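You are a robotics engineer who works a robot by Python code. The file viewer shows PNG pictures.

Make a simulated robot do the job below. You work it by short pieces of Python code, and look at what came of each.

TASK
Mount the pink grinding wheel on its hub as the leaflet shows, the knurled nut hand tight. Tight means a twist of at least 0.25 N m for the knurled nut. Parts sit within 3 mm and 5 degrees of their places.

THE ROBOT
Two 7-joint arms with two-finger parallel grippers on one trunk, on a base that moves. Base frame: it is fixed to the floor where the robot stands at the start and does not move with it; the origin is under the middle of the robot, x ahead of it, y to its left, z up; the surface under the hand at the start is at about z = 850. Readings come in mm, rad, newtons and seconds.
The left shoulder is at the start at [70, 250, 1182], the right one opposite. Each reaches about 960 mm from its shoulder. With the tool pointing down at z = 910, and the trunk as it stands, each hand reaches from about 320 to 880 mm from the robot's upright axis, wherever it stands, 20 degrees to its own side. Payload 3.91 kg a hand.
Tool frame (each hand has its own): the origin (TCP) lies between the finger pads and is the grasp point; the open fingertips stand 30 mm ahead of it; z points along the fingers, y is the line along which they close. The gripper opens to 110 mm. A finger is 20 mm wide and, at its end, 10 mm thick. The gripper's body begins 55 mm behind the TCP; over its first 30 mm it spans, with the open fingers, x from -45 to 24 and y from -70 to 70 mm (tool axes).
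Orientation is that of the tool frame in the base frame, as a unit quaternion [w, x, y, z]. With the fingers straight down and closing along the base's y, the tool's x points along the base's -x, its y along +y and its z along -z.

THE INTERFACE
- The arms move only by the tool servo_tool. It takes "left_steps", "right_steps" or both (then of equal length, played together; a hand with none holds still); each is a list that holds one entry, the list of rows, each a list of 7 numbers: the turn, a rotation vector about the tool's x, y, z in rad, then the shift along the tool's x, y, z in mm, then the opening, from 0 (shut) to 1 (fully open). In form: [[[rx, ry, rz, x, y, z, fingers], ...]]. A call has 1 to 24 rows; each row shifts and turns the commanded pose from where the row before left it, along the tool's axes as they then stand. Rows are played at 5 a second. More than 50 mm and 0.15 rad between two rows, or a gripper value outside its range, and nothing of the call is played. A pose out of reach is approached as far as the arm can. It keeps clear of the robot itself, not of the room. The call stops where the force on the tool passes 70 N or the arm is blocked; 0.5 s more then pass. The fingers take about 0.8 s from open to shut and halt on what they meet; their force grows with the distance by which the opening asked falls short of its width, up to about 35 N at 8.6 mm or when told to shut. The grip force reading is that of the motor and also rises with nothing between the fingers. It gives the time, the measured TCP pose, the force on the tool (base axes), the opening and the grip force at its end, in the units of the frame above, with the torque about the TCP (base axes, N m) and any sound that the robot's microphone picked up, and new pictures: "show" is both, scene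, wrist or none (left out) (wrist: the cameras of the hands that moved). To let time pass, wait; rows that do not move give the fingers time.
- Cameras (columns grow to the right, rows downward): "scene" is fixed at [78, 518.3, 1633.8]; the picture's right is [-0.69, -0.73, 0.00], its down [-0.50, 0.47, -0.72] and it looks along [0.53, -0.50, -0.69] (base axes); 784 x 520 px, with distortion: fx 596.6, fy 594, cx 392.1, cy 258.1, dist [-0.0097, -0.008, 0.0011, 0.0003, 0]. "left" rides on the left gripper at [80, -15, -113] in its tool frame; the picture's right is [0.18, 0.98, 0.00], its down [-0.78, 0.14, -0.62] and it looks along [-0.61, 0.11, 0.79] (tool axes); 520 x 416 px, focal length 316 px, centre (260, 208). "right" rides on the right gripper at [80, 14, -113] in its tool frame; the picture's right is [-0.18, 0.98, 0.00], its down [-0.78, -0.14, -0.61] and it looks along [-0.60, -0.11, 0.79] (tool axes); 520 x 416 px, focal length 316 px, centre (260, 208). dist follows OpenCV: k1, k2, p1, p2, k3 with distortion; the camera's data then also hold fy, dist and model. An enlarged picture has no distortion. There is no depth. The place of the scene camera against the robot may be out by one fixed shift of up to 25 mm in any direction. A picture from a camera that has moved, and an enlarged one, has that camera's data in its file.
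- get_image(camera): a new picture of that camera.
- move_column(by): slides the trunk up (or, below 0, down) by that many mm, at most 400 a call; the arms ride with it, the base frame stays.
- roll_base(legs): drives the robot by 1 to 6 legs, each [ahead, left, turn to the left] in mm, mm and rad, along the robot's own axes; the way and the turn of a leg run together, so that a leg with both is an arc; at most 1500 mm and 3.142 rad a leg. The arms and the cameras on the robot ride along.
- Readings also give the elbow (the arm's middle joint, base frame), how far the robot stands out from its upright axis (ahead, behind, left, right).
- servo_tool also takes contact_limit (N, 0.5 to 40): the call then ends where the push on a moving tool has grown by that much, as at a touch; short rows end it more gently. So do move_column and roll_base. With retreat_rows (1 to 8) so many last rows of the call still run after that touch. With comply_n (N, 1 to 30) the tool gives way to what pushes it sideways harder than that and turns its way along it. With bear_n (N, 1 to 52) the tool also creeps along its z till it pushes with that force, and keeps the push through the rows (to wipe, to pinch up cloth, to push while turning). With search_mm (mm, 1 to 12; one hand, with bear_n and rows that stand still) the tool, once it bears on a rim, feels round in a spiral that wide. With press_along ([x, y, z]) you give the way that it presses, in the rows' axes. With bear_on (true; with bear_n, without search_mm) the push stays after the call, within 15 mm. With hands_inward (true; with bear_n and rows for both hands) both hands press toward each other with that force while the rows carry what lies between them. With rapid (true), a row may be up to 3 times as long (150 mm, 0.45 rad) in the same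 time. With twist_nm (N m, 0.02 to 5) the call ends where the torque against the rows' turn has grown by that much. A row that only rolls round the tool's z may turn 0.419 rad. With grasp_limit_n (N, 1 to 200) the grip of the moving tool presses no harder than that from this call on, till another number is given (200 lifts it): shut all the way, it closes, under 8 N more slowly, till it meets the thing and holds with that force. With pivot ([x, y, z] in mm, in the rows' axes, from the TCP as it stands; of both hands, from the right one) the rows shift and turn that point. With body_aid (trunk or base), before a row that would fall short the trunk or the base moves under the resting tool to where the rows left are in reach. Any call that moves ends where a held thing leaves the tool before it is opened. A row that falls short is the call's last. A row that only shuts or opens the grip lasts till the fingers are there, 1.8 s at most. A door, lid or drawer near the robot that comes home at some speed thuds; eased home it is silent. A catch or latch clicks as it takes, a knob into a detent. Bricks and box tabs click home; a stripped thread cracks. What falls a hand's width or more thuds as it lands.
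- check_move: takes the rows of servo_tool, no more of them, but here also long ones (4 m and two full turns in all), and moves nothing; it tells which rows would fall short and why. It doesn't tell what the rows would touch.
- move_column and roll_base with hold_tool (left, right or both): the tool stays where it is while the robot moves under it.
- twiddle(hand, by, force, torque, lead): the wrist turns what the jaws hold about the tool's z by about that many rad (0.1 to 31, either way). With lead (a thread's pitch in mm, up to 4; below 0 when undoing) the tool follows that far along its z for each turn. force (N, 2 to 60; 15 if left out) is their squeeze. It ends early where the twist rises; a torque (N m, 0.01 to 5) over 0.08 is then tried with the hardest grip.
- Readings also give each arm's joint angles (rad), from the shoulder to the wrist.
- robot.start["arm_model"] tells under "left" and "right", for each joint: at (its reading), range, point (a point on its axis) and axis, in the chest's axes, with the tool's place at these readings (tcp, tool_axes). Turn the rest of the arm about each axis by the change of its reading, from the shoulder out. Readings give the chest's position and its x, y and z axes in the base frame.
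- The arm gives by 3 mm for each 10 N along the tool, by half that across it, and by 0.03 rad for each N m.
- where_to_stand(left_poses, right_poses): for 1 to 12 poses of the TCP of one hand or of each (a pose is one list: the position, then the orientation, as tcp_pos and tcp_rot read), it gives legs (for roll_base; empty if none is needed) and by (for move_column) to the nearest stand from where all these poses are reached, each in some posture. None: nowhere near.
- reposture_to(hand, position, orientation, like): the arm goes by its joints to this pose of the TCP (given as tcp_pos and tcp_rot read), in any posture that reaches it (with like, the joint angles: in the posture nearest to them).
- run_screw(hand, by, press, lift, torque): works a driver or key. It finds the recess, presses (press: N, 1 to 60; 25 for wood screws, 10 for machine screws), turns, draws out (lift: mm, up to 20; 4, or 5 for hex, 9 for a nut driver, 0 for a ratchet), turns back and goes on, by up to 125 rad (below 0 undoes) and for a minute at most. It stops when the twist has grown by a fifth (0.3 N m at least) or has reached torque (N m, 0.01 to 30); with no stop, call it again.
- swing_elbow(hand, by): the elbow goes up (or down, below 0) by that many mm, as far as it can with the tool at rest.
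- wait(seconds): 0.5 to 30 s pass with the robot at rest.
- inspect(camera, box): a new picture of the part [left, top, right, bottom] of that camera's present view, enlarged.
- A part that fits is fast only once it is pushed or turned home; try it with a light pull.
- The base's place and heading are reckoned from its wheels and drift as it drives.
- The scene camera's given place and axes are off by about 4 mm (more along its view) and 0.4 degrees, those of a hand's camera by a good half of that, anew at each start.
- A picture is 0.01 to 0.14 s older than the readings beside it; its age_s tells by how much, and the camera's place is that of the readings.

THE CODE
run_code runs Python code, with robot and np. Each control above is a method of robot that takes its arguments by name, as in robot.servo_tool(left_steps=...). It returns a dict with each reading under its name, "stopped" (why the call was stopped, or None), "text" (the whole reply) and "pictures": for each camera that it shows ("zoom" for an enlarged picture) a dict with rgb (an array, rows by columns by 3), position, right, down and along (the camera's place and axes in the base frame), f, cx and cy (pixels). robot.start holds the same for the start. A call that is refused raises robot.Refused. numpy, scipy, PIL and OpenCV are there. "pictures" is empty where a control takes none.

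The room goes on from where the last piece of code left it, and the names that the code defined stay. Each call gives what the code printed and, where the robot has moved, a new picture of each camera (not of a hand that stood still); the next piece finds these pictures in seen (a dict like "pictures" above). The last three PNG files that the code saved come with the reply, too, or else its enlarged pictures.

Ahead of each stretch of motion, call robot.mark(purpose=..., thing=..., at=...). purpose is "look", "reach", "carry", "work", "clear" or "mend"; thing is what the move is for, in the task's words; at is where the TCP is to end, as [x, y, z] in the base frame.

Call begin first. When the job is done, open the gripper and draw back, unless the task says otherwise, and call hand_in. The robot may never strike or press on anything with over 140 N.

Request:
begin()

```text
The code runs in /workdir/runs/start0.
time: 0.0
left_tcp_pos: [569.6, 395.4, 1234.1]
left_tcp_rot: [0.0, -0.001, 1.0, -0.001]
left_ft_force: [-0.5, -1.2, 0.5]
left_ft_torque: [-0.01, 0.01, -0.03]
left_finger_gap: 110.0
left_grip_force: 0.0
left_joint angles: [1.918, 1.004, -1.412, 1.581, -1.365, 2.012, -2.503]
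left_elbow: [286.5, 578.7, 1265.8]
right_tcp_pos: [539.4, -85.0, 1207.8]
right_tcp_rot: [0.0, 0.0, 1.0, -0.001]
right_ft_force: [0.5, -0.6, -0.4]
right_ft_torque: [0.0, -0.03, 0.01]
right_finger_gap: 109.9
right_grip_force: 0.1
right_joint angles: [1.702, 0.44, -1.161, 1.702, -1.381, 2.011, -1.813]
right_elbow: [433.0, -405.4, 1236.7]
trunk travel left (down, up): [-617.0, 323.0]
robot x, y, heading: [-1.3, -0.7, 0.002]
stands out: [628.0, 290.0, 654.0, 482.0]
chest position: [5.4, 1.3, 1182.2]
chest axes: [[1.0, 0.0, -0.004], [0.0, 1.0, -0.001], [0.004, 0.001, 1.0]]
at 0 s; pictures: scene, right, left
```

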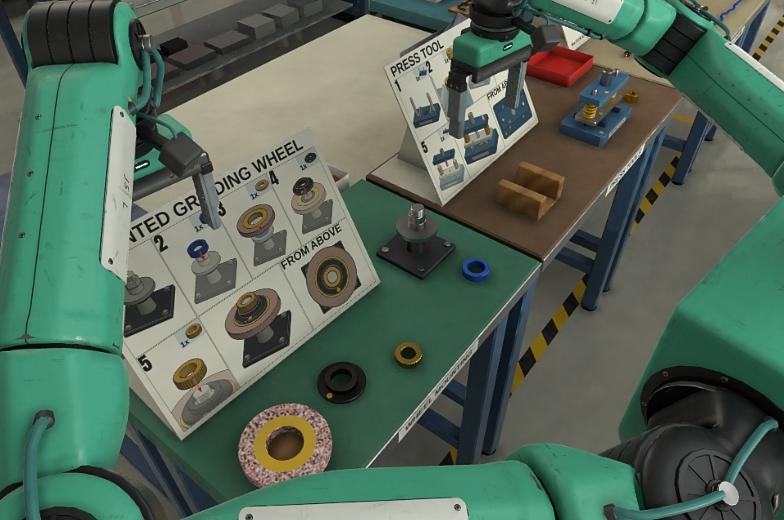

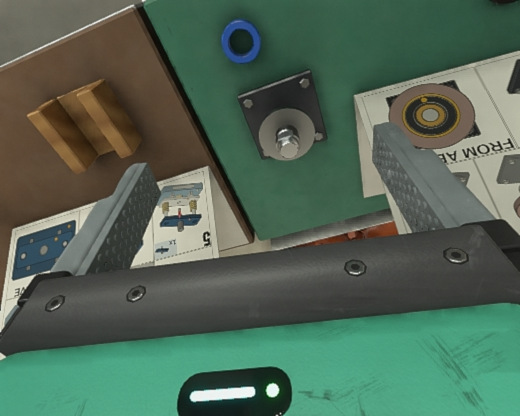

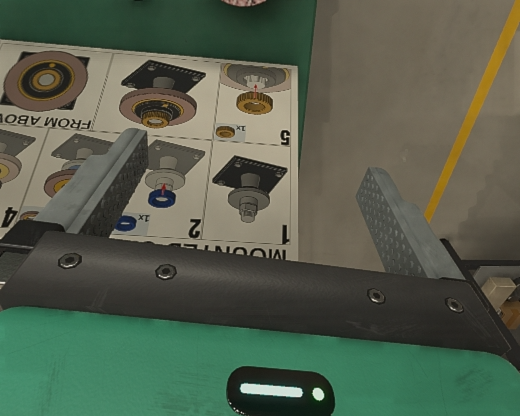

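```python
from PIL import Image
import os
def save(p,name):
    Image.fromarray(p['rgb']).save(name)
r=robot.inspect(camera='scene',box=[110,120,390,330])
print(r['text']); print(r['pictures'].keys()); print(r['pictures']['zoom']['rgb'].shape)
save(r['pictures']['zoom'],'a.png')
r=robot.inspect(camera='scene',box=[120,240,390,440]); save(r['pictures']['zoom'],'b.png')
r=robot.inspect(camera='scene',box=[220,180,520,510]); save(r['pictures']['zoom'],'c.png')
print(robot.start.keys())
```

```text
2.46 times; it has an f, cx and cy of its own
dict_keys(['zoom'])
(521, 784, 3)
dict_keys(['stopped', 'text', 'time', 'left_tcp_pos', 'left_tcp_rot', 'left_ft_force', 'left_ft_torque', 'left_finger_gap', 'left_grip_force', 'left_joint angles', 'left_elbow', 'right_tcp_pos', 'right_tcp_rot', 'right_ft_force', 'right_ft_torque', 'right_finger_gap', 'right_grip_force', 'right_joint angles', 'right_elbow', 'trunk travel left (down, up)', 'robot x, y, heading', 'stands out', 'chest position', 'chest axes', 'pictures', 'arm_model'])
at 0 s; pictures: a.png, b.png, c.png
```

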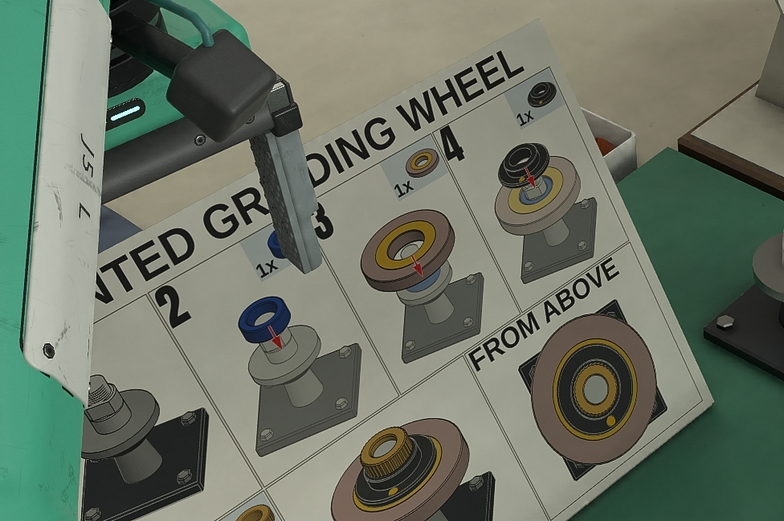

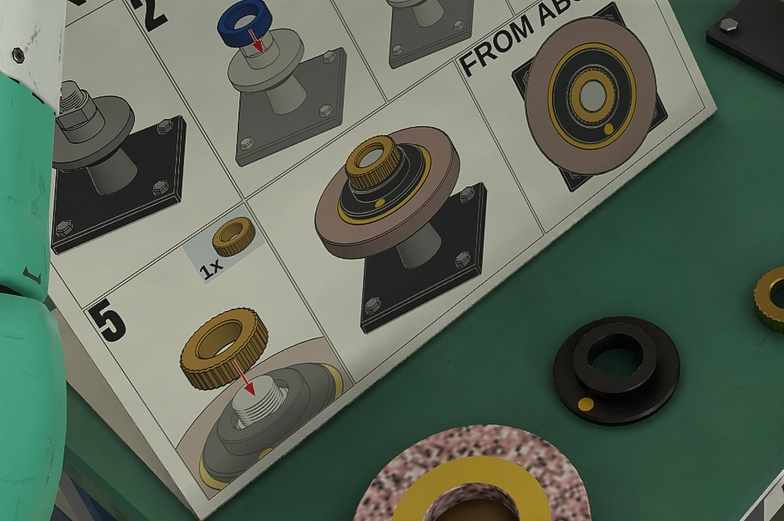

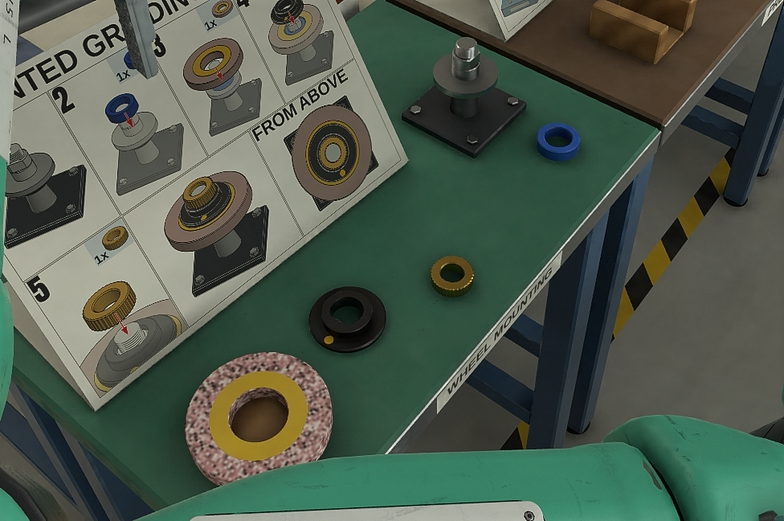

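```python
Z={}
def zoom(cam,box,name):
    r=robot.inspect(camera=cam,box=box); p=r['pictures']['zoom']; save(p,name+'.png'); Z[name]=p; print(name,r['text'],p['rgb'].shape); return p
zoom('scene',[360,195,490,285],'s_hub')
zoom('right',[235,95,335,175],'r_hub')
zoom('scene',[300,335,430,415],'s_fl')
print({k:v for k,v in Z['s_fl'].items() if k!='rgb'})
print({k:v for k,v in robot.start['pictures']['scene'].items() if k!='rgb'})
print({k:v for k,v in robot.start['pictures']['right'].items() if k!='rgb'})
```

```text
s_hub 5.76 times; it has an f, cx and cy of its own (521, 784, 3)
r_hub 5.20 times; it has an f, cx and cy of its own (416, 520, 3)
s_fl 6.03 times; it has an f, cx and cy of its own (521, 784, 3)
{'position': array([  78. ,  518.3, 1633.8]), 'right': array([-0.6859, -0.7277,  0.    ]), 'down': array([-0.5018,  0.473 , -0.7242]), 'along': array([ 0.527 , -0.4967, -0.6896]), 'f': 3595.6, 'cx': 555.4, 'cy': -447.4, 'age_s': 0.094}
{'position': array([  78. ,  518.3, 1633.8]), 'right': array([-0.6859, -0.7277,  0.    ]), 'down': array([-0.5018,  0.473 , -0.7242]), 'along': array([ 0.527 , -0.4967, -0.6896]), 'f': 596.6, 'cx': 392.1, 'cy': 258.1, 'fy': 594.0, 'dist': array([-0.0097, -0.008 ,  0.0011,  0.0003,  0.    ]), 'model': 'radial', 'age_s': 0.094}
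{'position': array([ 459.5,  -68.6, 1319.9]), 'right': array([ 1.760e-01,  9.844e-01, -1.000e-04]), 'down': array([ 0.7768, -0.1388,  0.6142]), 'along': array([ 0.6046, -0.1082, -0.7892]), 'f': 316.4, 'cx': 260.0, 'cy': 208.0, 'age_s': 0.027}
at 0 s; pictures: s_hub.png, r_hub.png, s_fl.png
```

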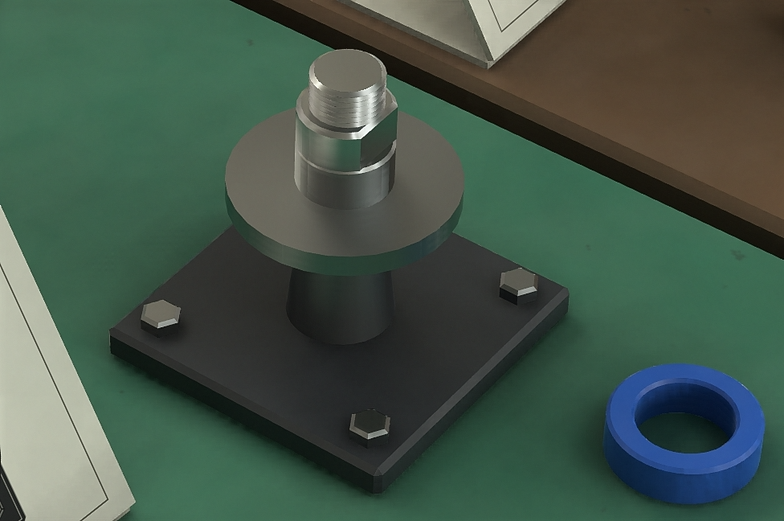

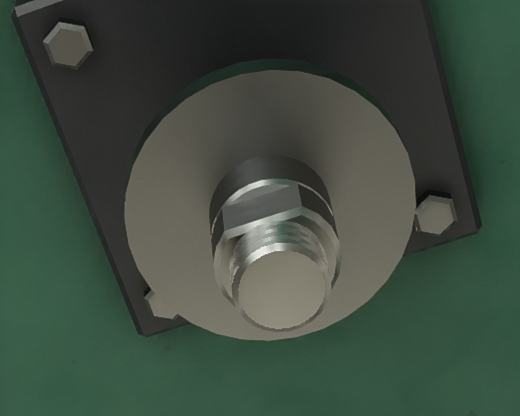

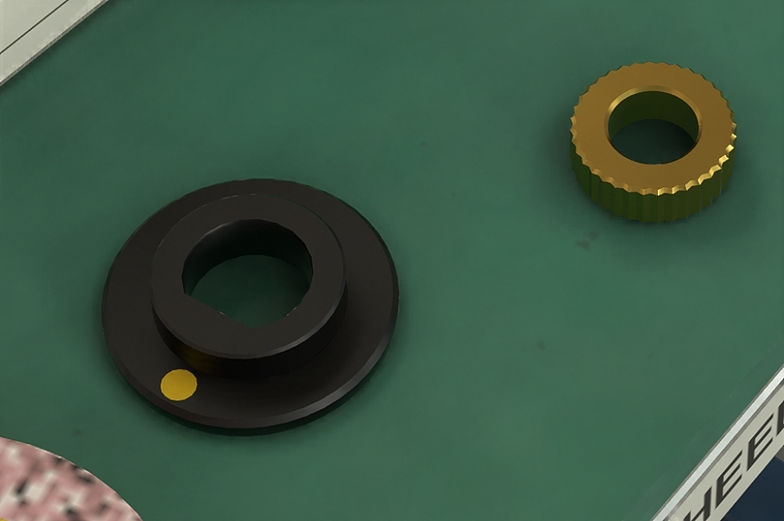

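```python
zoom('right',[375,65,495,160],'r_above')
zoom('left',[100,45,300,150],'l_5')
zoom('left',[130,135,300,240],'l_1')
```

```text
r_above 4.33 times; it has an f, cx and cy of its own (416, 520, 3)
l_5 2.60 times; it has an f, cx and cy of its own (416, 520, 3)
l_1 3.06 times; it has an f, cx and cy of its own (416, 520, 3)
at 0 s; pictures: r_above.png, l_5.png, l_1.png
```

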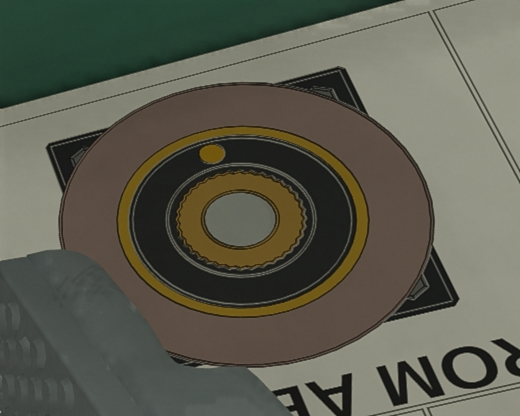

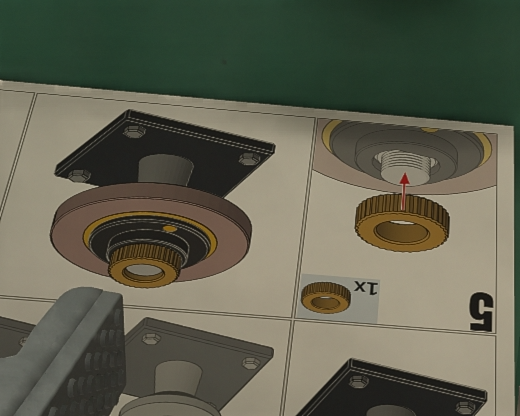

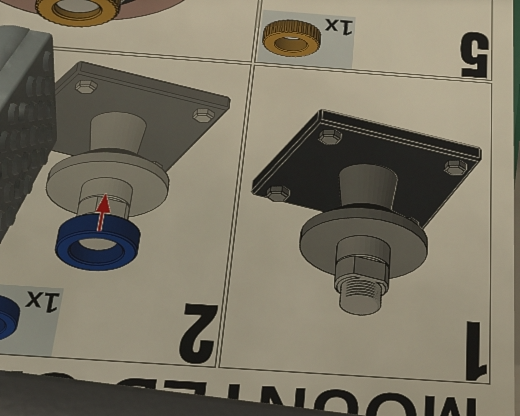

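```python
zoom('scene',[215,395,365,495],'s_wh')
zoom('right',[205,10,285,74],'r_bush')
zoom('left',[200,0,290,72],'l_wh')
```

```text
s_wh 5.16 times; it has an f, cx and cy of its own (521, 784, 3)
r_bush 6.50 times; it has an f, cx and cy of its own (416, 520, 3)
l_wh 5.78 times; it has an f, cx and cy of its own (416, 520, 3)
at 0 s; pictures: s_wh.png, r_bush.png, l_wh.png
```

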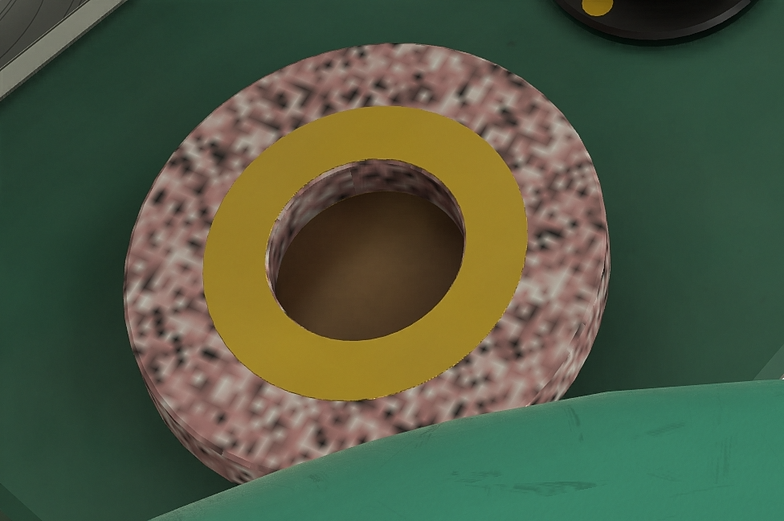

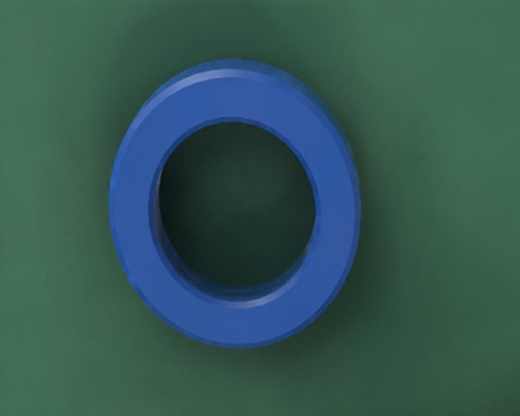

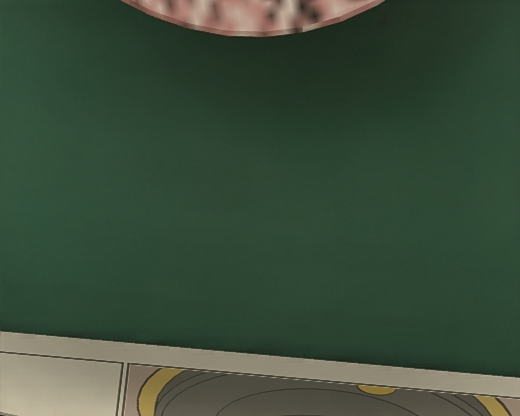

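```python
import cv2
from scipy.spatial.transform import Rotation as Rot
from scipy.optimize import least_squares
np.set_printoptions(precision=2,suppress=True,linewidth=160)
def ray(p,u,v):
    d=np.array(p['along'])+(u-p['cx'])/p['f']*np.array(p['right'])+(v-p['cy'])/p.get('fy',p['f'])*np.array(p['down'])
    return np.array(p['position'],float),d/np.linalg.norm(d)
def onz(p,u,v,z):
    o,d=ray(p,u,v); return o+d*(z-o[2])/d[2]
def proj(p,X):
    X=np.atleast_2d(X)-np.array(p['position']); w=X@np.array(p['along'])
    return np.c_[p['cx']+p['f']*(X@np.array(p['right']))/w, p['cy']+p.get('fy',p['f'])*(X@np.array(p['down']))/w]
def tri(*obs):
    A=np.zeros((3,3));b=np.zeros(3);R=[]
    for p,u,v in obs:
        o,d=ray(p,u,v); M=np.eye(3)-np.outer(d,d); A+=M;b+=M@o;R.append((o,M))
    X=np.linalg.solve(A,b); return X,[round(float(np.linalg.norm(M@(X-o))),2) for o,M in R]
S=Z['s_hub'];R_=Z['r_hub']
print('top',tri((S,347,72),(R_,282,289)))
print('hubflange',tri((S,345,180),(R_,270,205)))
print('bolt near right',tri((S,518,281),(R_,68,46)))
print('bolt far left',tri((S,161,313),(R_,435,216)))
print('bush',tri((S,685,417),(Z['r_bush'],235,209)))
print('corner',tri((S,110,331),(R_,478,231)))
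for z in (850,860):
  print('bush',onz(Z['r_bush'],235,209,z),onz(S,685,417,z))
  print('fl',onz(Z['s_fl'],250,303,z),'nut',onz(Z['s_fl'],654,128,z),'wh',onz(Z['s_wh'],366,250,z+20))
```

```text
top (array([635.57, -65.91, 987.82]), [0.78, 0.78])
hubflange (array([634.69, -65.74, 945.95]), [0.86, 0.86])
bolt near right (array([ 603.12, -112.11,  896.76]), [2.54, 2.54])
bolt far left (array([669.91, -20.54, 895.2 ]), [0.87, 0.87])
bush (array([ 528.46, -106.35,  892.77]), [3.26, 3.26])
corner (array([680.18,  -7.98, 888.38]), [0.76, 0.76])
bush [ 538.53 -108.38  850.  ] [ 551.27 -143.81  850.  ]
fl [525.99 204.89 850.  ] nut [494.36  89.21 850.  ] wh [490.28 336.04 870.  ]
bush [ 536.85 -107.54  860.  ] [ 545.23 -135.36  860.  ]
fl [520.27 208.89 860.  ] nut [489.05  94.69 860.  ] wh [484.88 338.43 880.  ]
at 0 s; pictures: none, as the robot has not moved
```

```python
zoom('left',[0,35,120,131],'l_above')
zoom('scene',[270,230,400,320],'s_above')
zoom('right',[420,0,520,80],'r_edge')
```

```text
l_above 4.33 times; it has an f, cx and cy of its own (416, 520, 3)
s_above 5.76 times; it has an f, cx and cy of its own (521, 784, 3)
r_edge 5.20 times; it has an f, cx and cy of its own (416, 520, 3)
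at 0 s; pictures: l_above.png, s_above.png, r_edge.png
```

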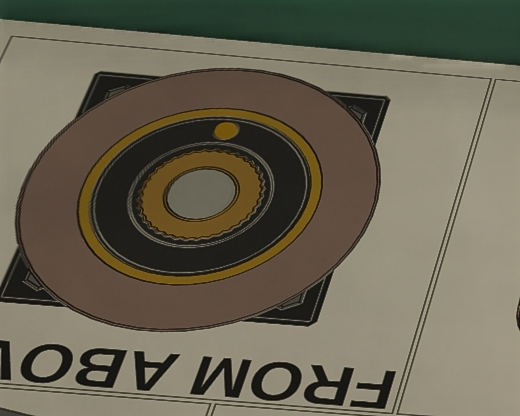

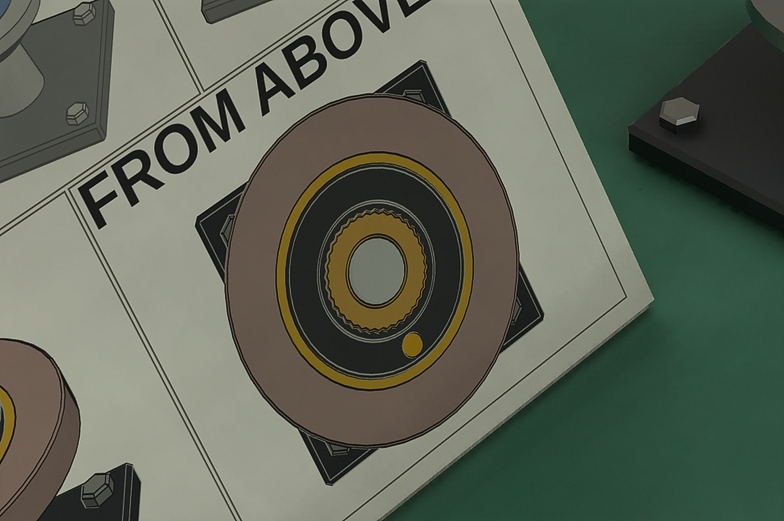

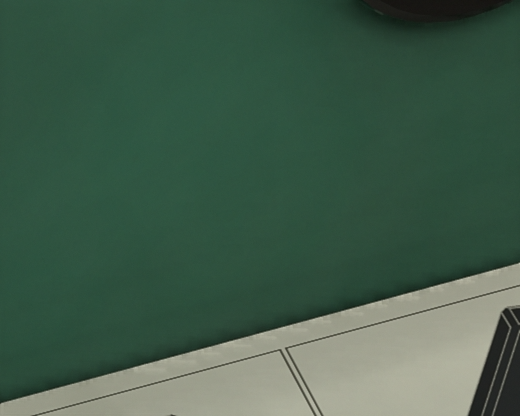

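```python
L=Z['l_above'];Ra=Z['r_above'];Sa=Z['s_above']
pts=[((200,194),(240,219),(377,271)),((227,131),(212,154),(413,345)),((389,97),(344,67),(329,486)),((97,72),(47,144),(544,318))]
Xs=[]
for l,r,s in pts:
    X,e=tri((L,*l),(Ra,*r)); Xs.append(X); print(X,e, proj(Sa,X),s)
hubobs=[((S,347,72),(R_,282,289)),((S,345,180),(R_,270,205)),((S,518,281),(R_,68,46)),((S,161,313),(R_,435,216)),((S,685,417),(Z['r_bush'],235,209)),((S,110,331),(R_,478,231))]
def sh(p,d):
    q=dict(p); q['position']=np.array(p['position'])+d; return q
def res(d):
    e=[]
    for X,(l,r,s) in zip(Xs,pts):
        o,dd=ray(sh(Sa,d),*s); e+=list((np.eye(3)-np.outer(dd,dd))@(X-o))
    X,_=tri((sh(S,d),685,417),(Z['r_bush'],235,209))
    e.append((X[2]-862)*0.0)
    for a,b in hubobs:
        o1,d1=ray(sh(a[0],d),*a[1:]);o2,d2=ray(*b);n=np.cross(d1,d2);n/=np.linalg.norm(n);e.append(n@(o1-o2))
    return np.r_[e,d*0.1]
dS=least_squares(res,np.zeros(3)).x; print(dS,res(dS))
for a,b in hubobs: print(tri((sh(a[0],dS),*a[1:]),b))
print('leaflet corner',onz(sh(Sa,dS),654,300,852))
```

```text
[659.22 125.24 914.27] [2.39, 2.39] [[333.24 312.47]] (377, 271)
[646.82 124.29 891.46] [2.36, 2.36] [[368.34 387.11]] (413, 345)
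[632.43 168.16 875.83] [2.31, 2.31] [[285.05 527.88]] (329, 486)
[641.34  78.62 874.96] [2.54, 2.54] [[501.34 357.51]] (544, 318)
[-1.89 17.76 -3.63] [ 0.3   0.15  0.16  0.52  0.57  0.08  0.45 -0.2   0.43  0.78  0.45  0.31  0.    0.59  1.14 -0.23  0.38  0.25  0.33 -0.19  1.78 -0.36]
(array([648.89, -65.38, 965.01]), [0.29, 0.29])
(array([647.37, -65.05, 922.19]), [0.57, 0.57])
(array([ 614.33, -113.74,  871.04]), [0.12, 0.12])
(array([682.88, -17.46, 871.4 ]), [0.19, 0.19])
(array([ 535.39, -106.69,  869.35]), [0.13, 0.13])
(array([693.32,  -4.32, 864.72]), [0.17, 0.17])
leaflet corner [639.63  34.04 852.  ]
at 0 s; pictures: none, as the robot has not moved
```

```python
state={'r':robot.start}
def q2R(q): return Rot.from_quat([q[1],q[2],q[3],q[0]])
def pose(h):
    r=state['r']; return np.array(r[h+'_tcp_pos'],float),q2R(r[h+'_tcp_rot'])
DOWN=Rot.from_matrix(np.diag([-1,1,-1.]))
def Rd(yaw_deg): return Rot.from_euler('z',yaw_deg,degrees=True)*DOWN
grip={'left':1.0,'right':1.0}
def upd(r):
    s=dict(state['r']); s.update(r); state['r']=s; return r
def rows_from(h,P,Rs,G,start=None):
    p,R=start if start is not None else pose(h); rows=[]
    for q,Q,g in zip(P,Rs,G):
        rows.append([*map(float,(R.inv()*Q).as_rotvec()),*map(float,R.inv().apply(q-p)),float(np.clip(g,0,1))]); p,R=q,Q
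    return rows
def path(h,way,R1=None,g1=None,vmax=40,n=None,blend=40,rspan=(0,1),gspan=(0,1),wmax=0.13):
    # flowing path through way points, corners rounded
    p0,R0=pose(h); W=[p0]+[np.array(w,float) for w in way]; R1=R0 if R1 is None else R1
    g0=grip[h]; g1=g0 if g1 is None else g1
    D=[W[0]]
    for i in range(1,len(W)-1):
        a,b,c=W[i-1],W[i],W[i+1]; la,lc=np.linalg.norm(a-b),np.linalg.norm(c-b)
        A=b+(a-b)/la*min(blend,la*(0.5 if i>1 else 0.7)); C=b+(c-b)/lc*min(blend,lc*(0.5 if i<len(W)-2 else 0.7))
        D+=[(1-t)**2*A+2*t*(1-t)*b+t*t*C for t in np.linspace(0,1,12)]
    D.append(W[-1]); D=np.array(D); s=np.r_[0,np.cumsum(np.linalg.norm(np.diff(D,axis=0),axis=1)+1e-9)]
    rv=(R0.inv()*R1).as_rotvec()
    def prof(n):
        w=np.array([min(1,(i+0.6)/2.2,(n-i-0.4)/2.6) for i in range(n)]); return np.cumsum(w)/w.sum()
    def sp(u,a): return np.clip((u-a[0])/(a[1]-a[0]),0,1)
    if n is None:
        for n in range(1,200):
            u=np.r_[0,prof(n)]
            if np.diff(u).max()*s[-1]<=vmax and np.diff(sp(u,rspan)).max()*np.linalg.norm(rv)<=wmax: break
    u=prof(n); P=np.c_[[np.interp(u*s[-1],s,D[:,k]) for k in range(3)]].T
    return rows_from(h,P,[R0*Rot.from_rotvec(rv*t) for t in sp(u,rspan)],g0+(g1-g0)*sp(u,gspan))
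def brief(r,h):
    R=q2R(r[h+'_tcp_rot']); e=(R*DOWN.inv()).as_euler('xyz',degrees=True)
    print('t',r['time'],'stop',r['stopped'],'| pos',r[h+'_tcp_pos'],'eul',e,'F',r[h+'_ft_force'],'T',r[h+'_ft_torque'],'gap',r[h+'_finger_gap'],'gf',r[h+'_grip_force'])
def play(h,rows,**kw):
    for i in range(0,len(rows),24):
        r=upd(robot.servo_tool(**{h+'_steps':[rows[i:i+24]]},**kw)); grip[h]=rows[min(i+24,len(rows))-1][6]
        if r['stopped']: break
    brief(r,h); return r
robot.mark(purpose='reach',thing='blue bush',at=[536,-107,885])
rows=path('right',[[537,-101,1070]],Rd(0),0.64)
print(np.array(rows))
r=play('right',rows); print(r['text'])
```

```text
[[-0.    0.    0.    0.17 -1.12  9.77  0.97]
 [-0.    0.    0.    0.45 -2.98 26.06  0.91]
 [-0.    0.    0.    0.62 -4.11 35.83  0.81]
 [-0.    0.    0.    0.62 -4.13 35.83  0.72]
 [-0.    0.    0.    0.38 -2.55 22.05  0.66]
 [-0.    0.    0.    0.14 -0.96  8.27  0.64]]
t 2.2 stop None | pos [535.7, -101.6, 1069.4] eul [ 0.   -0.23  0.  ] F [-0.2, -0.5, 0.1] T [-0.01, -0.02, -0.01] gap 70.2 gf 0.0
time: 2.2
left_tcp_pos: [569.6, 395.0, 1233.9]
left_tcp_rot: [0.0, -0.001, 1.0, -0.001]
left_ft_force: [-0.6, -0.3, -0.4]
left_ft_torque: [0.03, 0.0, 0.0]
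left_finger_gap: 110.0
left_grip_force: 0.0
left_joint angles: [1.916, 1.004, -1.412, 1.581, -1.363, 2.011, -2.503]
left_elbow: [286.5, 578.7, 1265.8]
right_tcp_pos: [535.7, -101.6, 1069.4]
right_tcp_rot: [0.002, 0.0, 1.0, 0.0]
right_ft_force: [-0.2, -0.5, 0.1]
right_ft_torque: [-0.01, -0.02, -0.01]
right_finger_gap: 70.2
right_grip_force: 0.0
right_joint angles: [1.649, 0.576, -1.456, 1.873, -1.468, 1.696, -1.834]
right_elbow: [414.8, -451.1, 1211.4]
right joints allow a turn about the tool's z of: [4.887, -1.047]
trunk travel left (down, up): [-617.0, 323.0]
robot x, y, heading: [-1.3, -0.7, 0.002]
stands out: [628.0, 290.0, 653.0, 521.0]
chest position: [5.3, 1.1, 1182.5]
chest axes: [[1.0, 0.0, -0.0039], [0.0, 1.0, -0.0008], [0.0039, 0.0008, 1.0]]
at 2 s; pictures: scene, right
```

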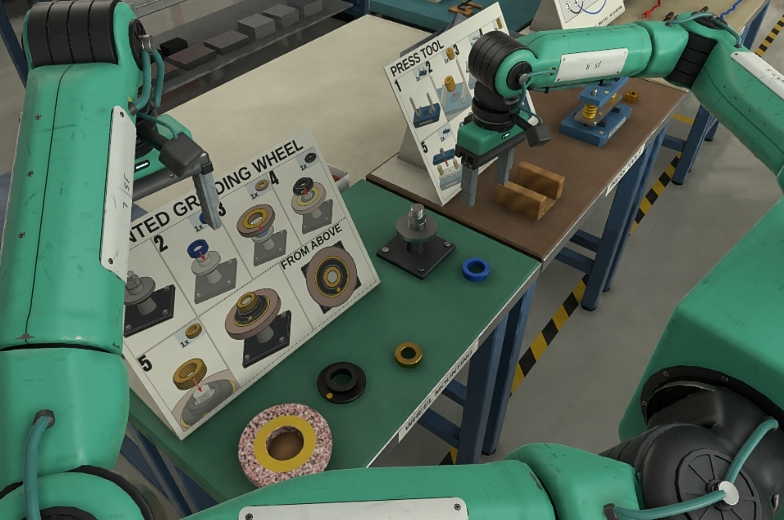

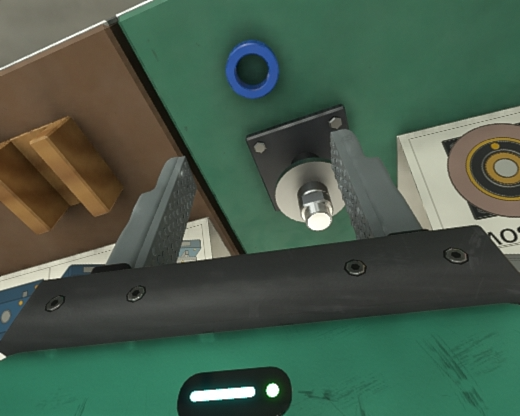

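```python
zoom('right',[207,33,297,105],'r2_bush')
zoom('right',[255,150,365,238],'r2_hub')
zoom('right',[235,95,365,199],'r2_plate')
Z['r2']=seen['right']; Z['r1']=robot.start['pictures']['right']
print({k:v for k,v in Z['r2_hub'].items() if k!='rgb'})
```

```text
r2_bush 5.78 times; it has an f, cx and cy of its own (416, 520, 3)
r2_hub 4.73 times; it has an f, cx and cy of its own (416, 520, 3)
r2_plate 4.00 times; it has an f, cx and cy of its own (416, 520, 3)
{'position': array([ 454.2,  -86.7, 1182.6]), 'right': array([0.18, 0.98, 0.  ]), 'down': array([ 0.77, -0.14,  0.62]), 'along': array([ 0.61, -0.11, -0.79]), 'f': 1495.5, 'cx': 23.6, 'cy': 274.2, 'age_s': 0.015}
at 2 s; pictures: r2_bush.png, r2_hub.png, r2_plate.png
```

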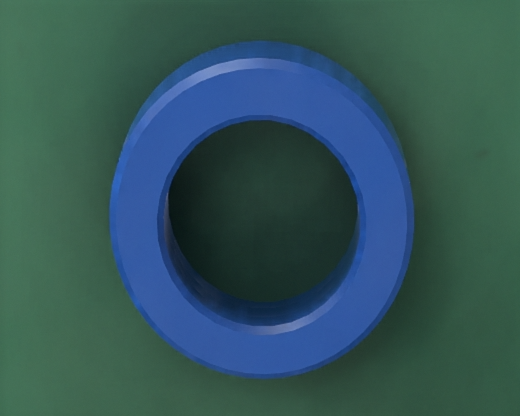

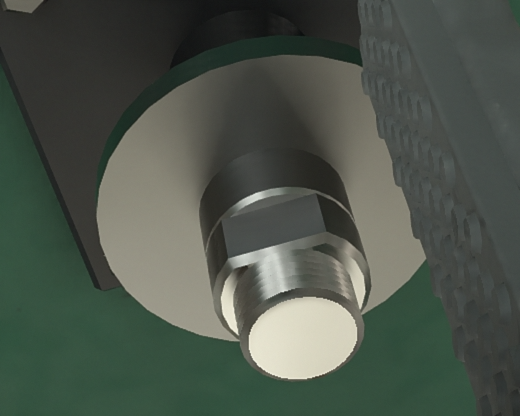

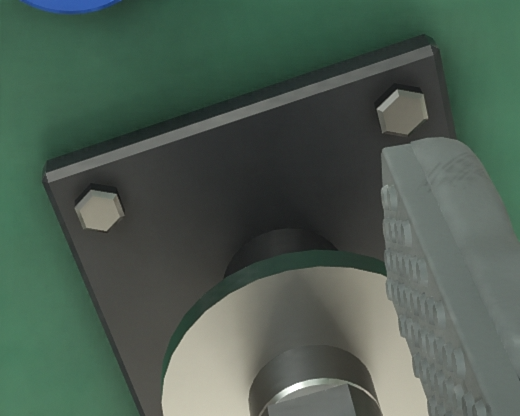

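```python
from scipy.ndimage import map_coordinates, gaussian_filter
def circ(c,r,a=None):
    a=np.linspace(0,2*np.pi,120,endpoint=False) if a is None else np.radians(a)
    return np.c_[c[0]+r*np.cos(a),c[1]+r*np.sin(a),np.full(len(a),c[2])]
def fitz(p,uv,z):
    P=np.array([onz(p,u,v,z) for u,v in uv])[:,:2]
    c0=P.mean(0); f=lambda x:np.linalg.norm(P-x[:2],axis=1)-x[2]
    s=least_squares(f,[*c0,np.linalg.norm(P-c0,axis=1).mean()]); s=least_squares(f,s.x,loss='cauchy',f_scale=0.15)
    return np.r_[s.x,np.median(abs(s.fun))]
def edges(p,c,r,w=5,a=None,sig=1.0):
    im=gaussian_filter(p['rgb'].astype(float),(sig,sig,0)); U=proj(p,circ(c,r,a)); N=proj(p,circ(c,r+0.5,a))-U; N/=np.linalg.norm(N,axis=1)[:,None]
    t=np.arange(-w,w+0.01,0.25); out=[]
    for u,n in zip(U,N):
        q=u+t[:,None]*n
        if q.min()<1 or q[:,0].max()>im.shape[1]-2 or q[:,1].max()>im.shape[0]-2: continue
        v=np.array([map_coordinates(im[...,k],[q[:,1],q[:,0]],order=1) for k in range(3)]); g=gaussian_filter(np.linalg.norm(np.gradient(v,axis=1),axis=0),2); i=g.argmax()
        if 0<i<len(t)-1: out.append(q[i])
    return np.array(out)
def draw(p,circles,name,pts=None,s=2):
    im=cv2.resize(p['rgb'],None,fx=s,fy=s,interpolation=cv2.INTER_CUBIC).copy()
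    for c,r in circles:
        for u in proj(p,circ(c,r)): cv2.circle(im,(int(round((u[0]+.5)*s-.5)),int(round((u[1]+.5)*s-.5))),1,(255,0,0),-1)
    if pts is not None:
        for u in pts: cv2.circle(im,(int(round((u[0]+.5)*s-.5)),int(round((u[1]+.5)*s-.5))),1,(0,255,255),-1)
    Image.fromarray(im).save(name+'.png')
def refine(p,uv,z,w=3,a=None):
    x=fitz(p,uv,z)
    for _ in range(2):
        e=edges(p,[x[0],x[1],z],x[2],w,a); x=fitz(p,e,z)
    return e
E={}
E['hf1']=refine(Z['r_hub'],[(125,210),(270,70),(416,195),(270,340)],920)
E['hf2']=refine(Z['r2_hub'],[(97,215),(280,55),(180,325),(400,295),(150,100)],920)
E['ht2']=refine(Z['r2_hub'],[(248,342),(305,297),(358,333),(300,378)],960)
E['bi1']=refine(Z['r_bush'],[(149,200),(232,117),(320,210),(240,308)],863,2)
E['bi2']=refine(Z['r2_bush'],[(158,220),(262,115),(367,225),(262,335)],863,2)
for z in (910,915,920,925): print('hubfl',z,fitz(Z['r_hub'],E['hf1'],z),fitz(Z['r2_hub'],E['hf2'],z))
for z in (855,860,865,870): print('bush',z,fitz(Z['r_bush'],E['bi1'],z),fitz(Z['r2_bush'],E['bi2'],z))
for z in (955,960,965): print('top',z,onz(Z['r_hub'],282,289,z),fitz(Z['r2_hub'],E['ht2'],z))
print(tri((Z['r_hub'],68,46),(Z['r2_plate'],99,211)))
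draw(Z['r2_hub'],[],'o1',np.r_[E['hf2'],E['ht2']]);draw(Z['r2_bush'],[],'o2',E['bi2'])
```

```text
hubfl 910 [654.54 -65.6   38.9    0.06] [656.83 -64.6   40.82   0.19]
hubfl 915 [652.16 -65.63  38.42   0.06] [653.11 -65.    40.07   0.18]
hubfl 920 [649.78 -65.67  37.95   0.06] [649.39 -65.41  39.33   0.18]
hubfl 925 [647.4  -65.71  37.47   0.06] [645.68 -65.81  38.58   0.18]
bush 855 [ 538.69 -108.35   17.6     0.03] [ 539.64 -109.16   17.83    0.03]
bush 860 [ 537.84 -107.93   17.41    0.03] [ 538.33 -108.82   17.56    0.02]
bush 865 [ 536.99 -107.5    17.22    0.02] [ 537.03 -108.48   17.29    0.02]
bush 870 [ 536.14 -107.07   17.03    0.02] [ 535.72 -108.13   17.02    0.02]
top 955 [653.9  -65.38 955.  ] [656.98 -66.    10.89   0.03]
top 960 [651.24 -65.42 960.  ] [652.52 -66.46  10.65   0.03]
top 965 [648.58 -65.47 965.  ] [648.07 -66.91  10.41   0.03]
(array([ 616.65, -114.97,  864.81]), [0.65, 0.65])
at 2 s; pictures: o1.png, o2.png
```

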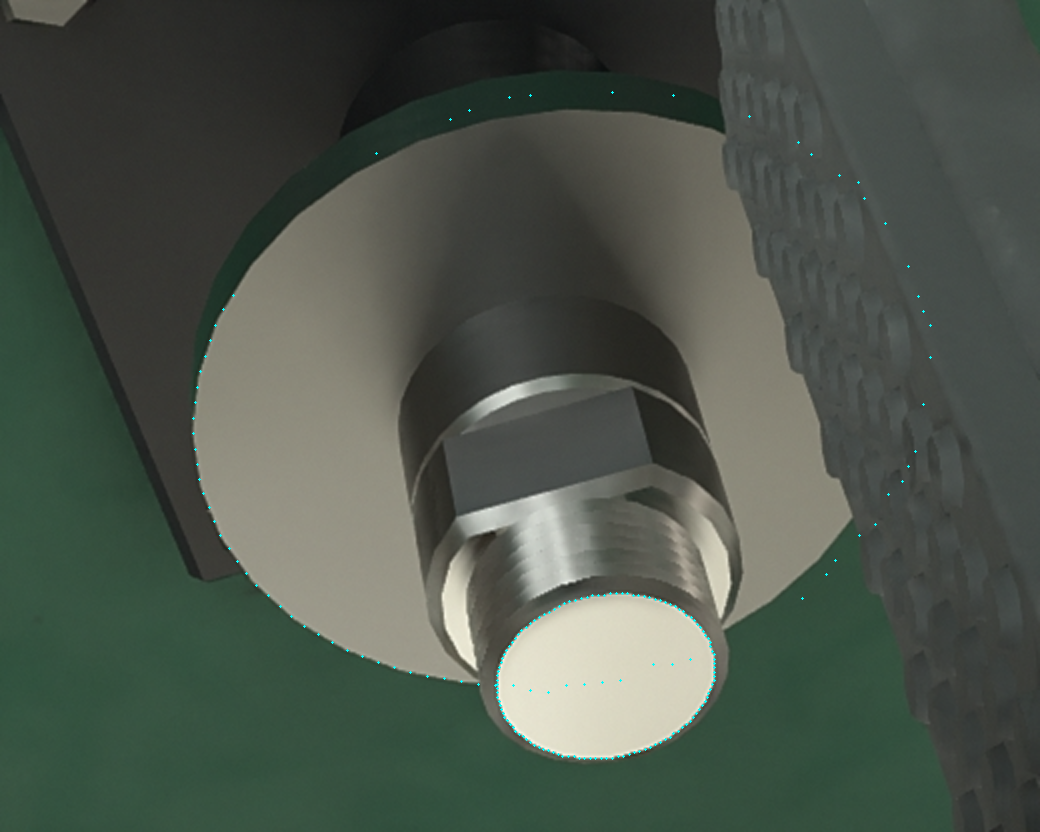

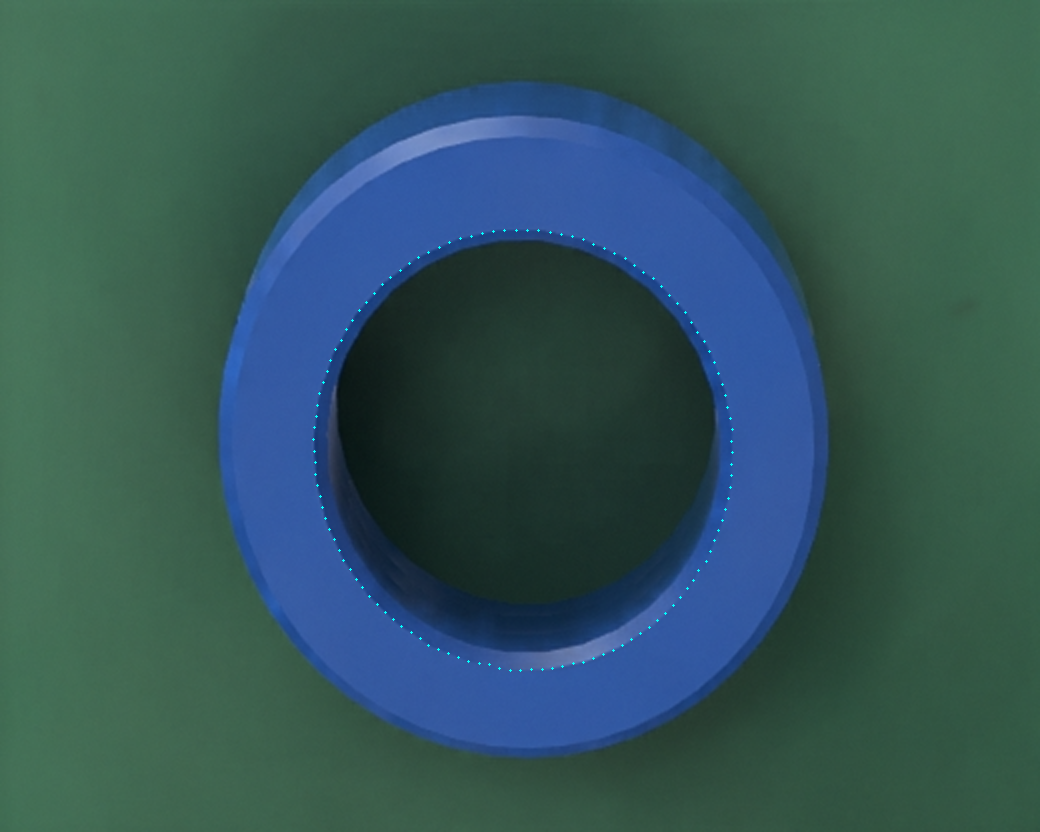

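```python
r=play('right',path('right',[[537,-109,912]],Rd(0),0.64))
Z['r3']=robot.get_image(camera='right')['pictures']['right']
print(proj(Z['r3'],[537,-109,866]))
```

```text
t 4.0 stop None | pos [537.0, -108.6, 912.7] eul [0.23 0.11 0.  ] F [-0.2, -0.3, 0.5] T [-0.01, 0.0, 0.0] gap 70.2 gf 0.0
[[256.49 148.74]]
at 4 s; pictures: scene, right
```

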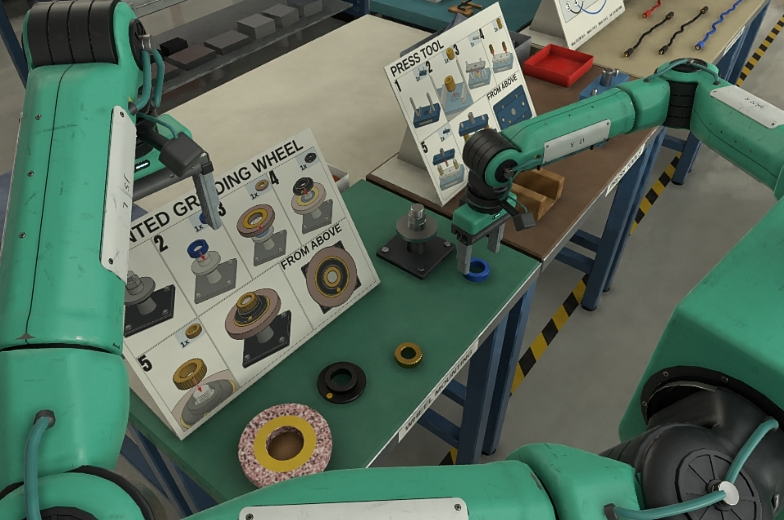

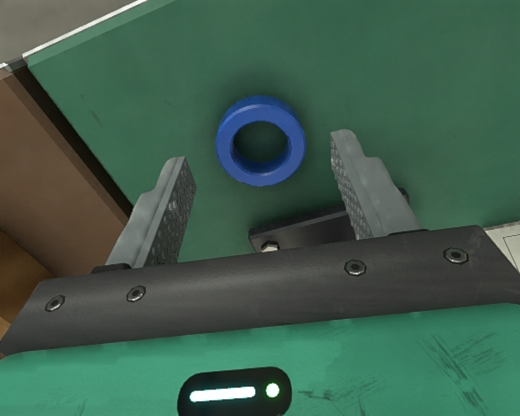

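```python
p=zoom('right',[195,88,325,192],'r3_bush')
E['bi3']=refine(p,[(142,235),(262,128),(388,235),(265,340)],863,4)
for z in (855,858,860,862,865,870): print('bush',z,fitz(Z['r_bush'],E['bi1'],z),fitz(Z['r2_bush'],E['bi2'],z),fitz(p,E['bi3'],z))
draw(p,[],'o1',E['bi3'])
p2=zoom('right',[160,90,370,258],'r3_f')
P,R=pose('right')
tips=[P+R.apply([x,y,30]) for x in(-10,10) for y in (-35.1,35.1)]
draw(p2,[],'o2',proj(p2,np.array(tips))); print(proj(p2,np.array(tips)))
p3=zoom('scene',[440,215,540,290],'s3'); draw(sh(p3,dS),[],'o3',proj(sh(p3,dS),np.array(tips)),s=1); print(proj(sh(p3,dS),np.array(tips)))
```

```text
r3_bush 4.00 times; it has an f, cx and cy of its own (416, 520, 3)
bush 855 [ 538.69 -108.35   17.6     0.03] [ 539.64 -109.16   17.83    0.03] [ 542.02 -107.25   18.14    0.16]
bush 858 [ 538.18 -108.1    17.49    0.03] [ 538.85 -108.96   17.67    0.02] [ 540.51 -107.     17.82    0.16]
bush 860 [ 537.84 -107.93   17.41    0.03] [ 538.33 -108.82   17.56    0.02] [ 539.5  -106.83   17.6     0.16]
bush 862 [ 537.5  -107.75   17.34    0.02] [ 537.81 -108.68   17.45    0.02] [ 538.5  -106.66   17.39    0.16]
bush 865 [ 536.99 -107.5    17.22    0.02] [ 537.03 -108.48   17.29    0.02] [ 536.99 -106.41   17.07    0.15]
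bush 870 [ 536.14 -107.07   17.03    0.02] [ 535.72 -108.13   17.02    0.02] [ 534.48 -105.99   16.54    0.15]
r3_f 2.48 times; it has an f, cx and cy of its own (416, 520, 3)
[[ 92.95 246.29]
 [413.44 196.81]
 [ 63.73 167.28]
 [408.14 109.86]]
s3 6.91 times; it has an f, cx and cy of its own (521, 784, 3)
[[357.46 238.29]
 [181.1  363.86]
 [415.52 275.51]
 [239.33 403.57]]
at 4 s; pictures: o2.png, s3.png, o3.png
```

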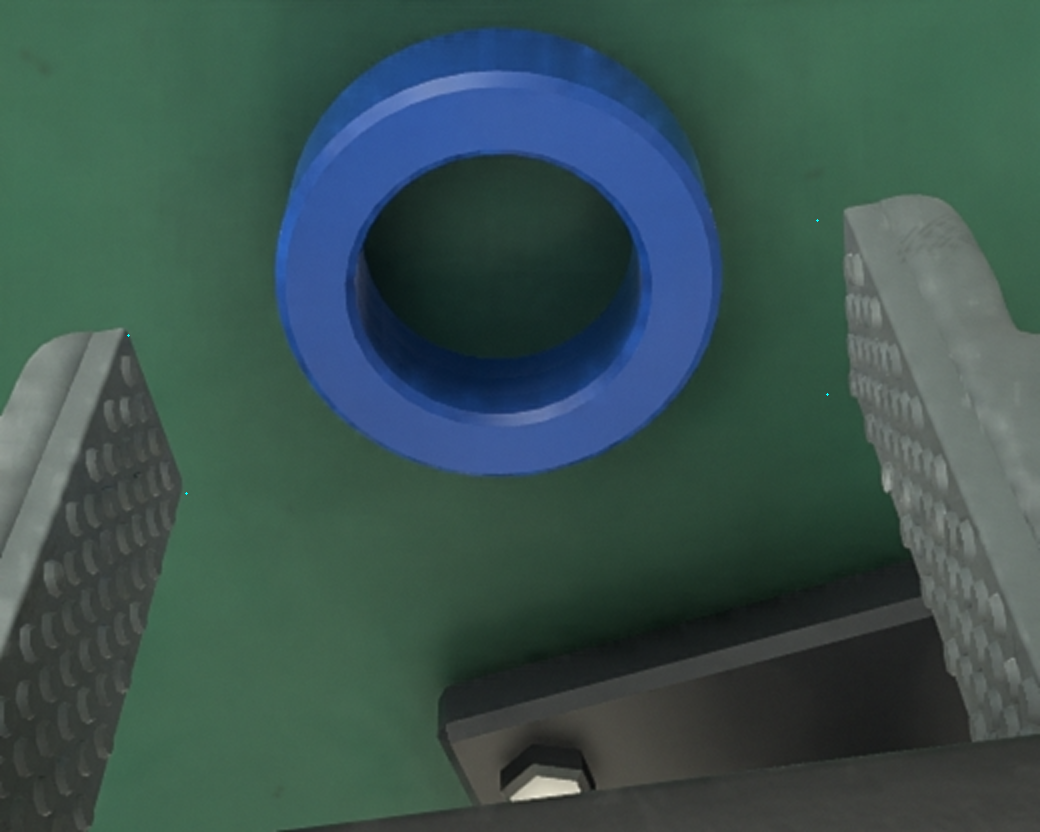

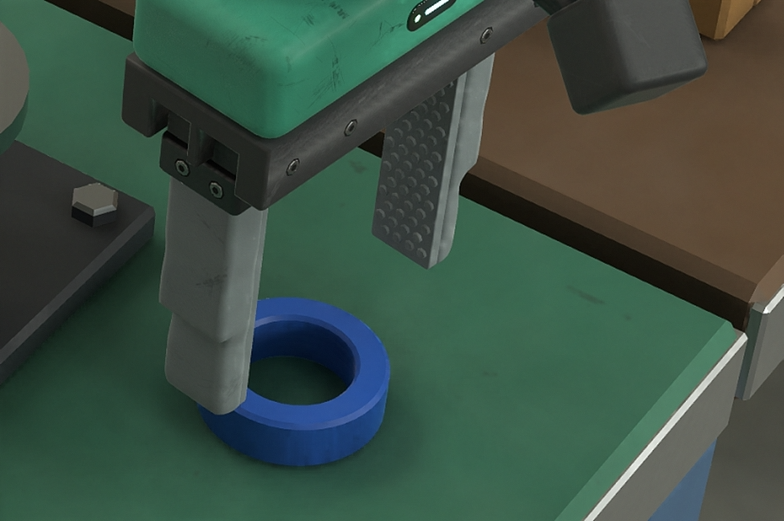

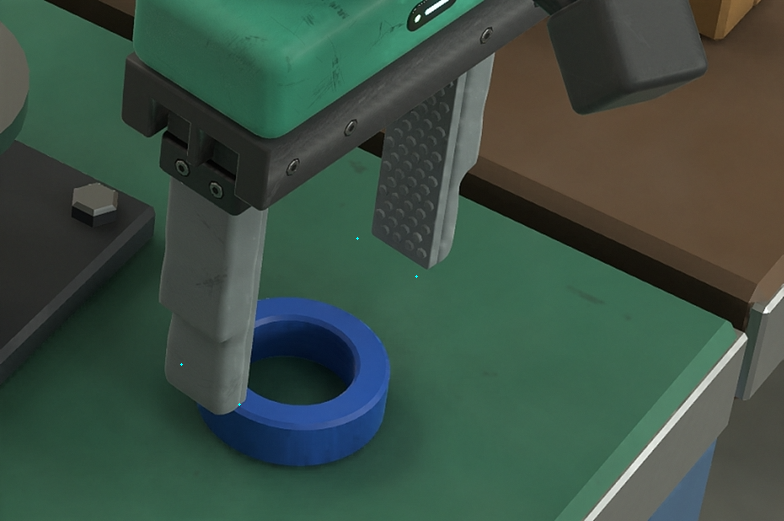

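```python
p=Z['r3_f']
E['bi3']=refine(p,np.array([(347,285),(498,150),(651,285),(498,426)])/2,864,2)
for z in (860,862,864,866): print('bush',z,fitz(Z['r_bush'],E['bi1'],z),fitz(Z['r2_bush'],E['bi2'],z),fitz(p,E['bi3'],z))
x=fitz(p,E['bi3'],864)
draw(p,[([x[0],x[1],864],x[2]),([x[0],x[1],862.5],25),([x[0],x[1],851.5],25),([x[0],x[1],851.5],15.5)],'o1')
def tool_pt(p,h,u,v,zt):
    P,R=pose(h); o,d=ray(p,u,v); o=R.inv().apply(o-P); d=R.inv().apply(d); return o+d*(zt-o[2])/d[2]
for uv in [(125,329),(182,487),(844,209),(851,385)]: print(tool_pt(p,'right',uv[0]/2,uv[1]/2,30))
for k in ('r1','r2','r3'): print([np.round(Z[k][a],4).tolist() for a in ('position','right','down','along')])
```

```text
bush 860 [ 537.84 -107.93   17.41    0.03] [ 538.33 -108.82   17.56    0.02] [ 541.04 -107.41   17.88    0.02]
bush 862 [ 537.5  -107.75   17.34    0.02] [ 537.81 -108.68   17.45    0.02] [ 540.02 -107.23   17.67    0.02]
bush 864 [ 537.16 -107.58   17.26    0.02] [ 537.29 -108.54   17.34    0.02] [ 539.   -107.06   17.45    0.02]
bush 866 [ 536.82 -107.41   17.19    0.02] [ 536.77 -108.41   17.23    0.02] [ 537.98 -106.88   17.23    0.02]
[ 10.66 -35.13  30.  ]
[ -9.2  -35.28  30.  ]
[10.65 37.82 30.  ]
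[-9.39 37.65 30.  ]
[[459.5, -68.6, 1319.9], [0.176, 0.9844, -0.0001], [0.7768, -0.1388, 0.6142], [0.6046, -0.1082, -0.7892]]
[[454.2, -86.7, 1182.6], [0.1779, 0.984, 0.0022], [0.7727, -0.1411, 0.6188], [0.6093, -0.1083, -0.7855]]
[[456.5, -92.9, 1025.3], [0.18, 0.9837, 0.0038], [0.7761, -0.1445, 0.6139], [0.6044, -0.1075, -0.7895]]
at 4 s; pictures: o1.png
```

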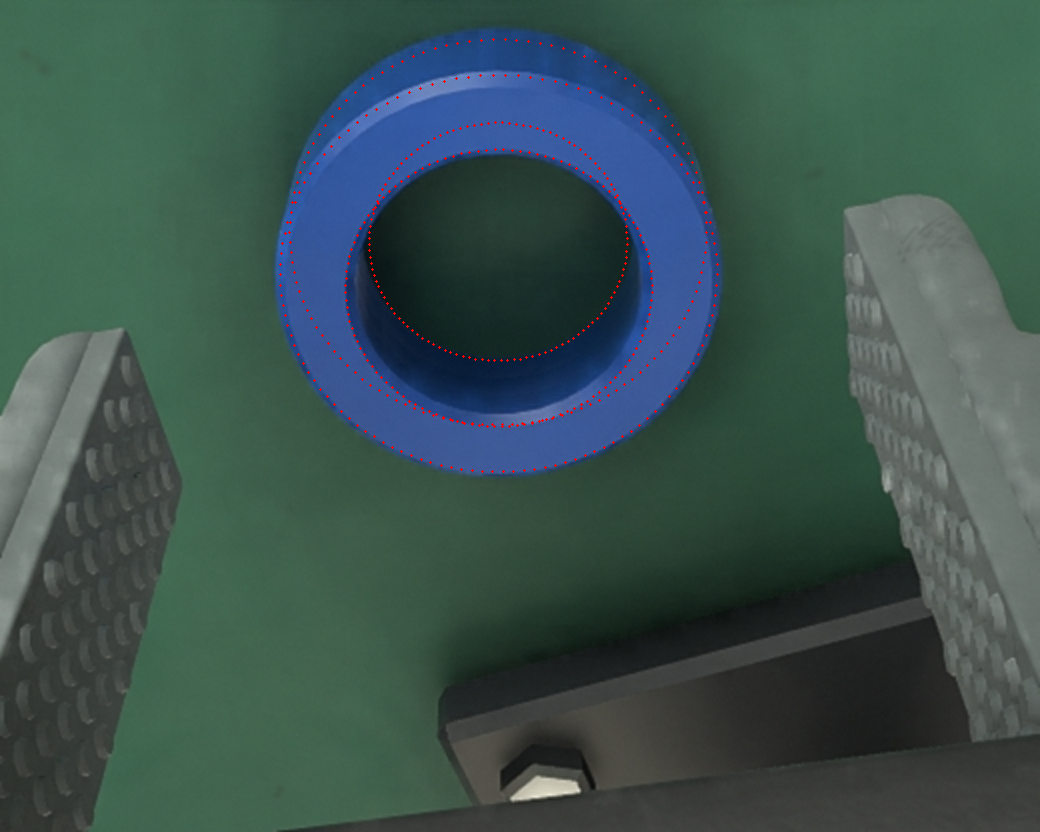

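```python
rows=path('right',[[538.5,-108.1,884]],Rd(0),0.55,vmax=16)
rows+=[[0,0,0,0,0,0,0.0]]
r=play('right',rows,grasp_limit_n=30)
p=zoom('right',[160,90,370,258],'r4_f')
```

```text
t 5.7 stop None | pos [538.9, -106.4, 884.8] eul [-0.11  0.34 -0.  ] F [0.4, -0.9, -0.5] T [-0.01, 0.01, -0.02] gap 48.0 gf 27.6
r4_f 2.48 times; it has an f, cx and cy of its own (416, 520, 3)
at 6 s; pictures: scene, right, r4_f.png
```

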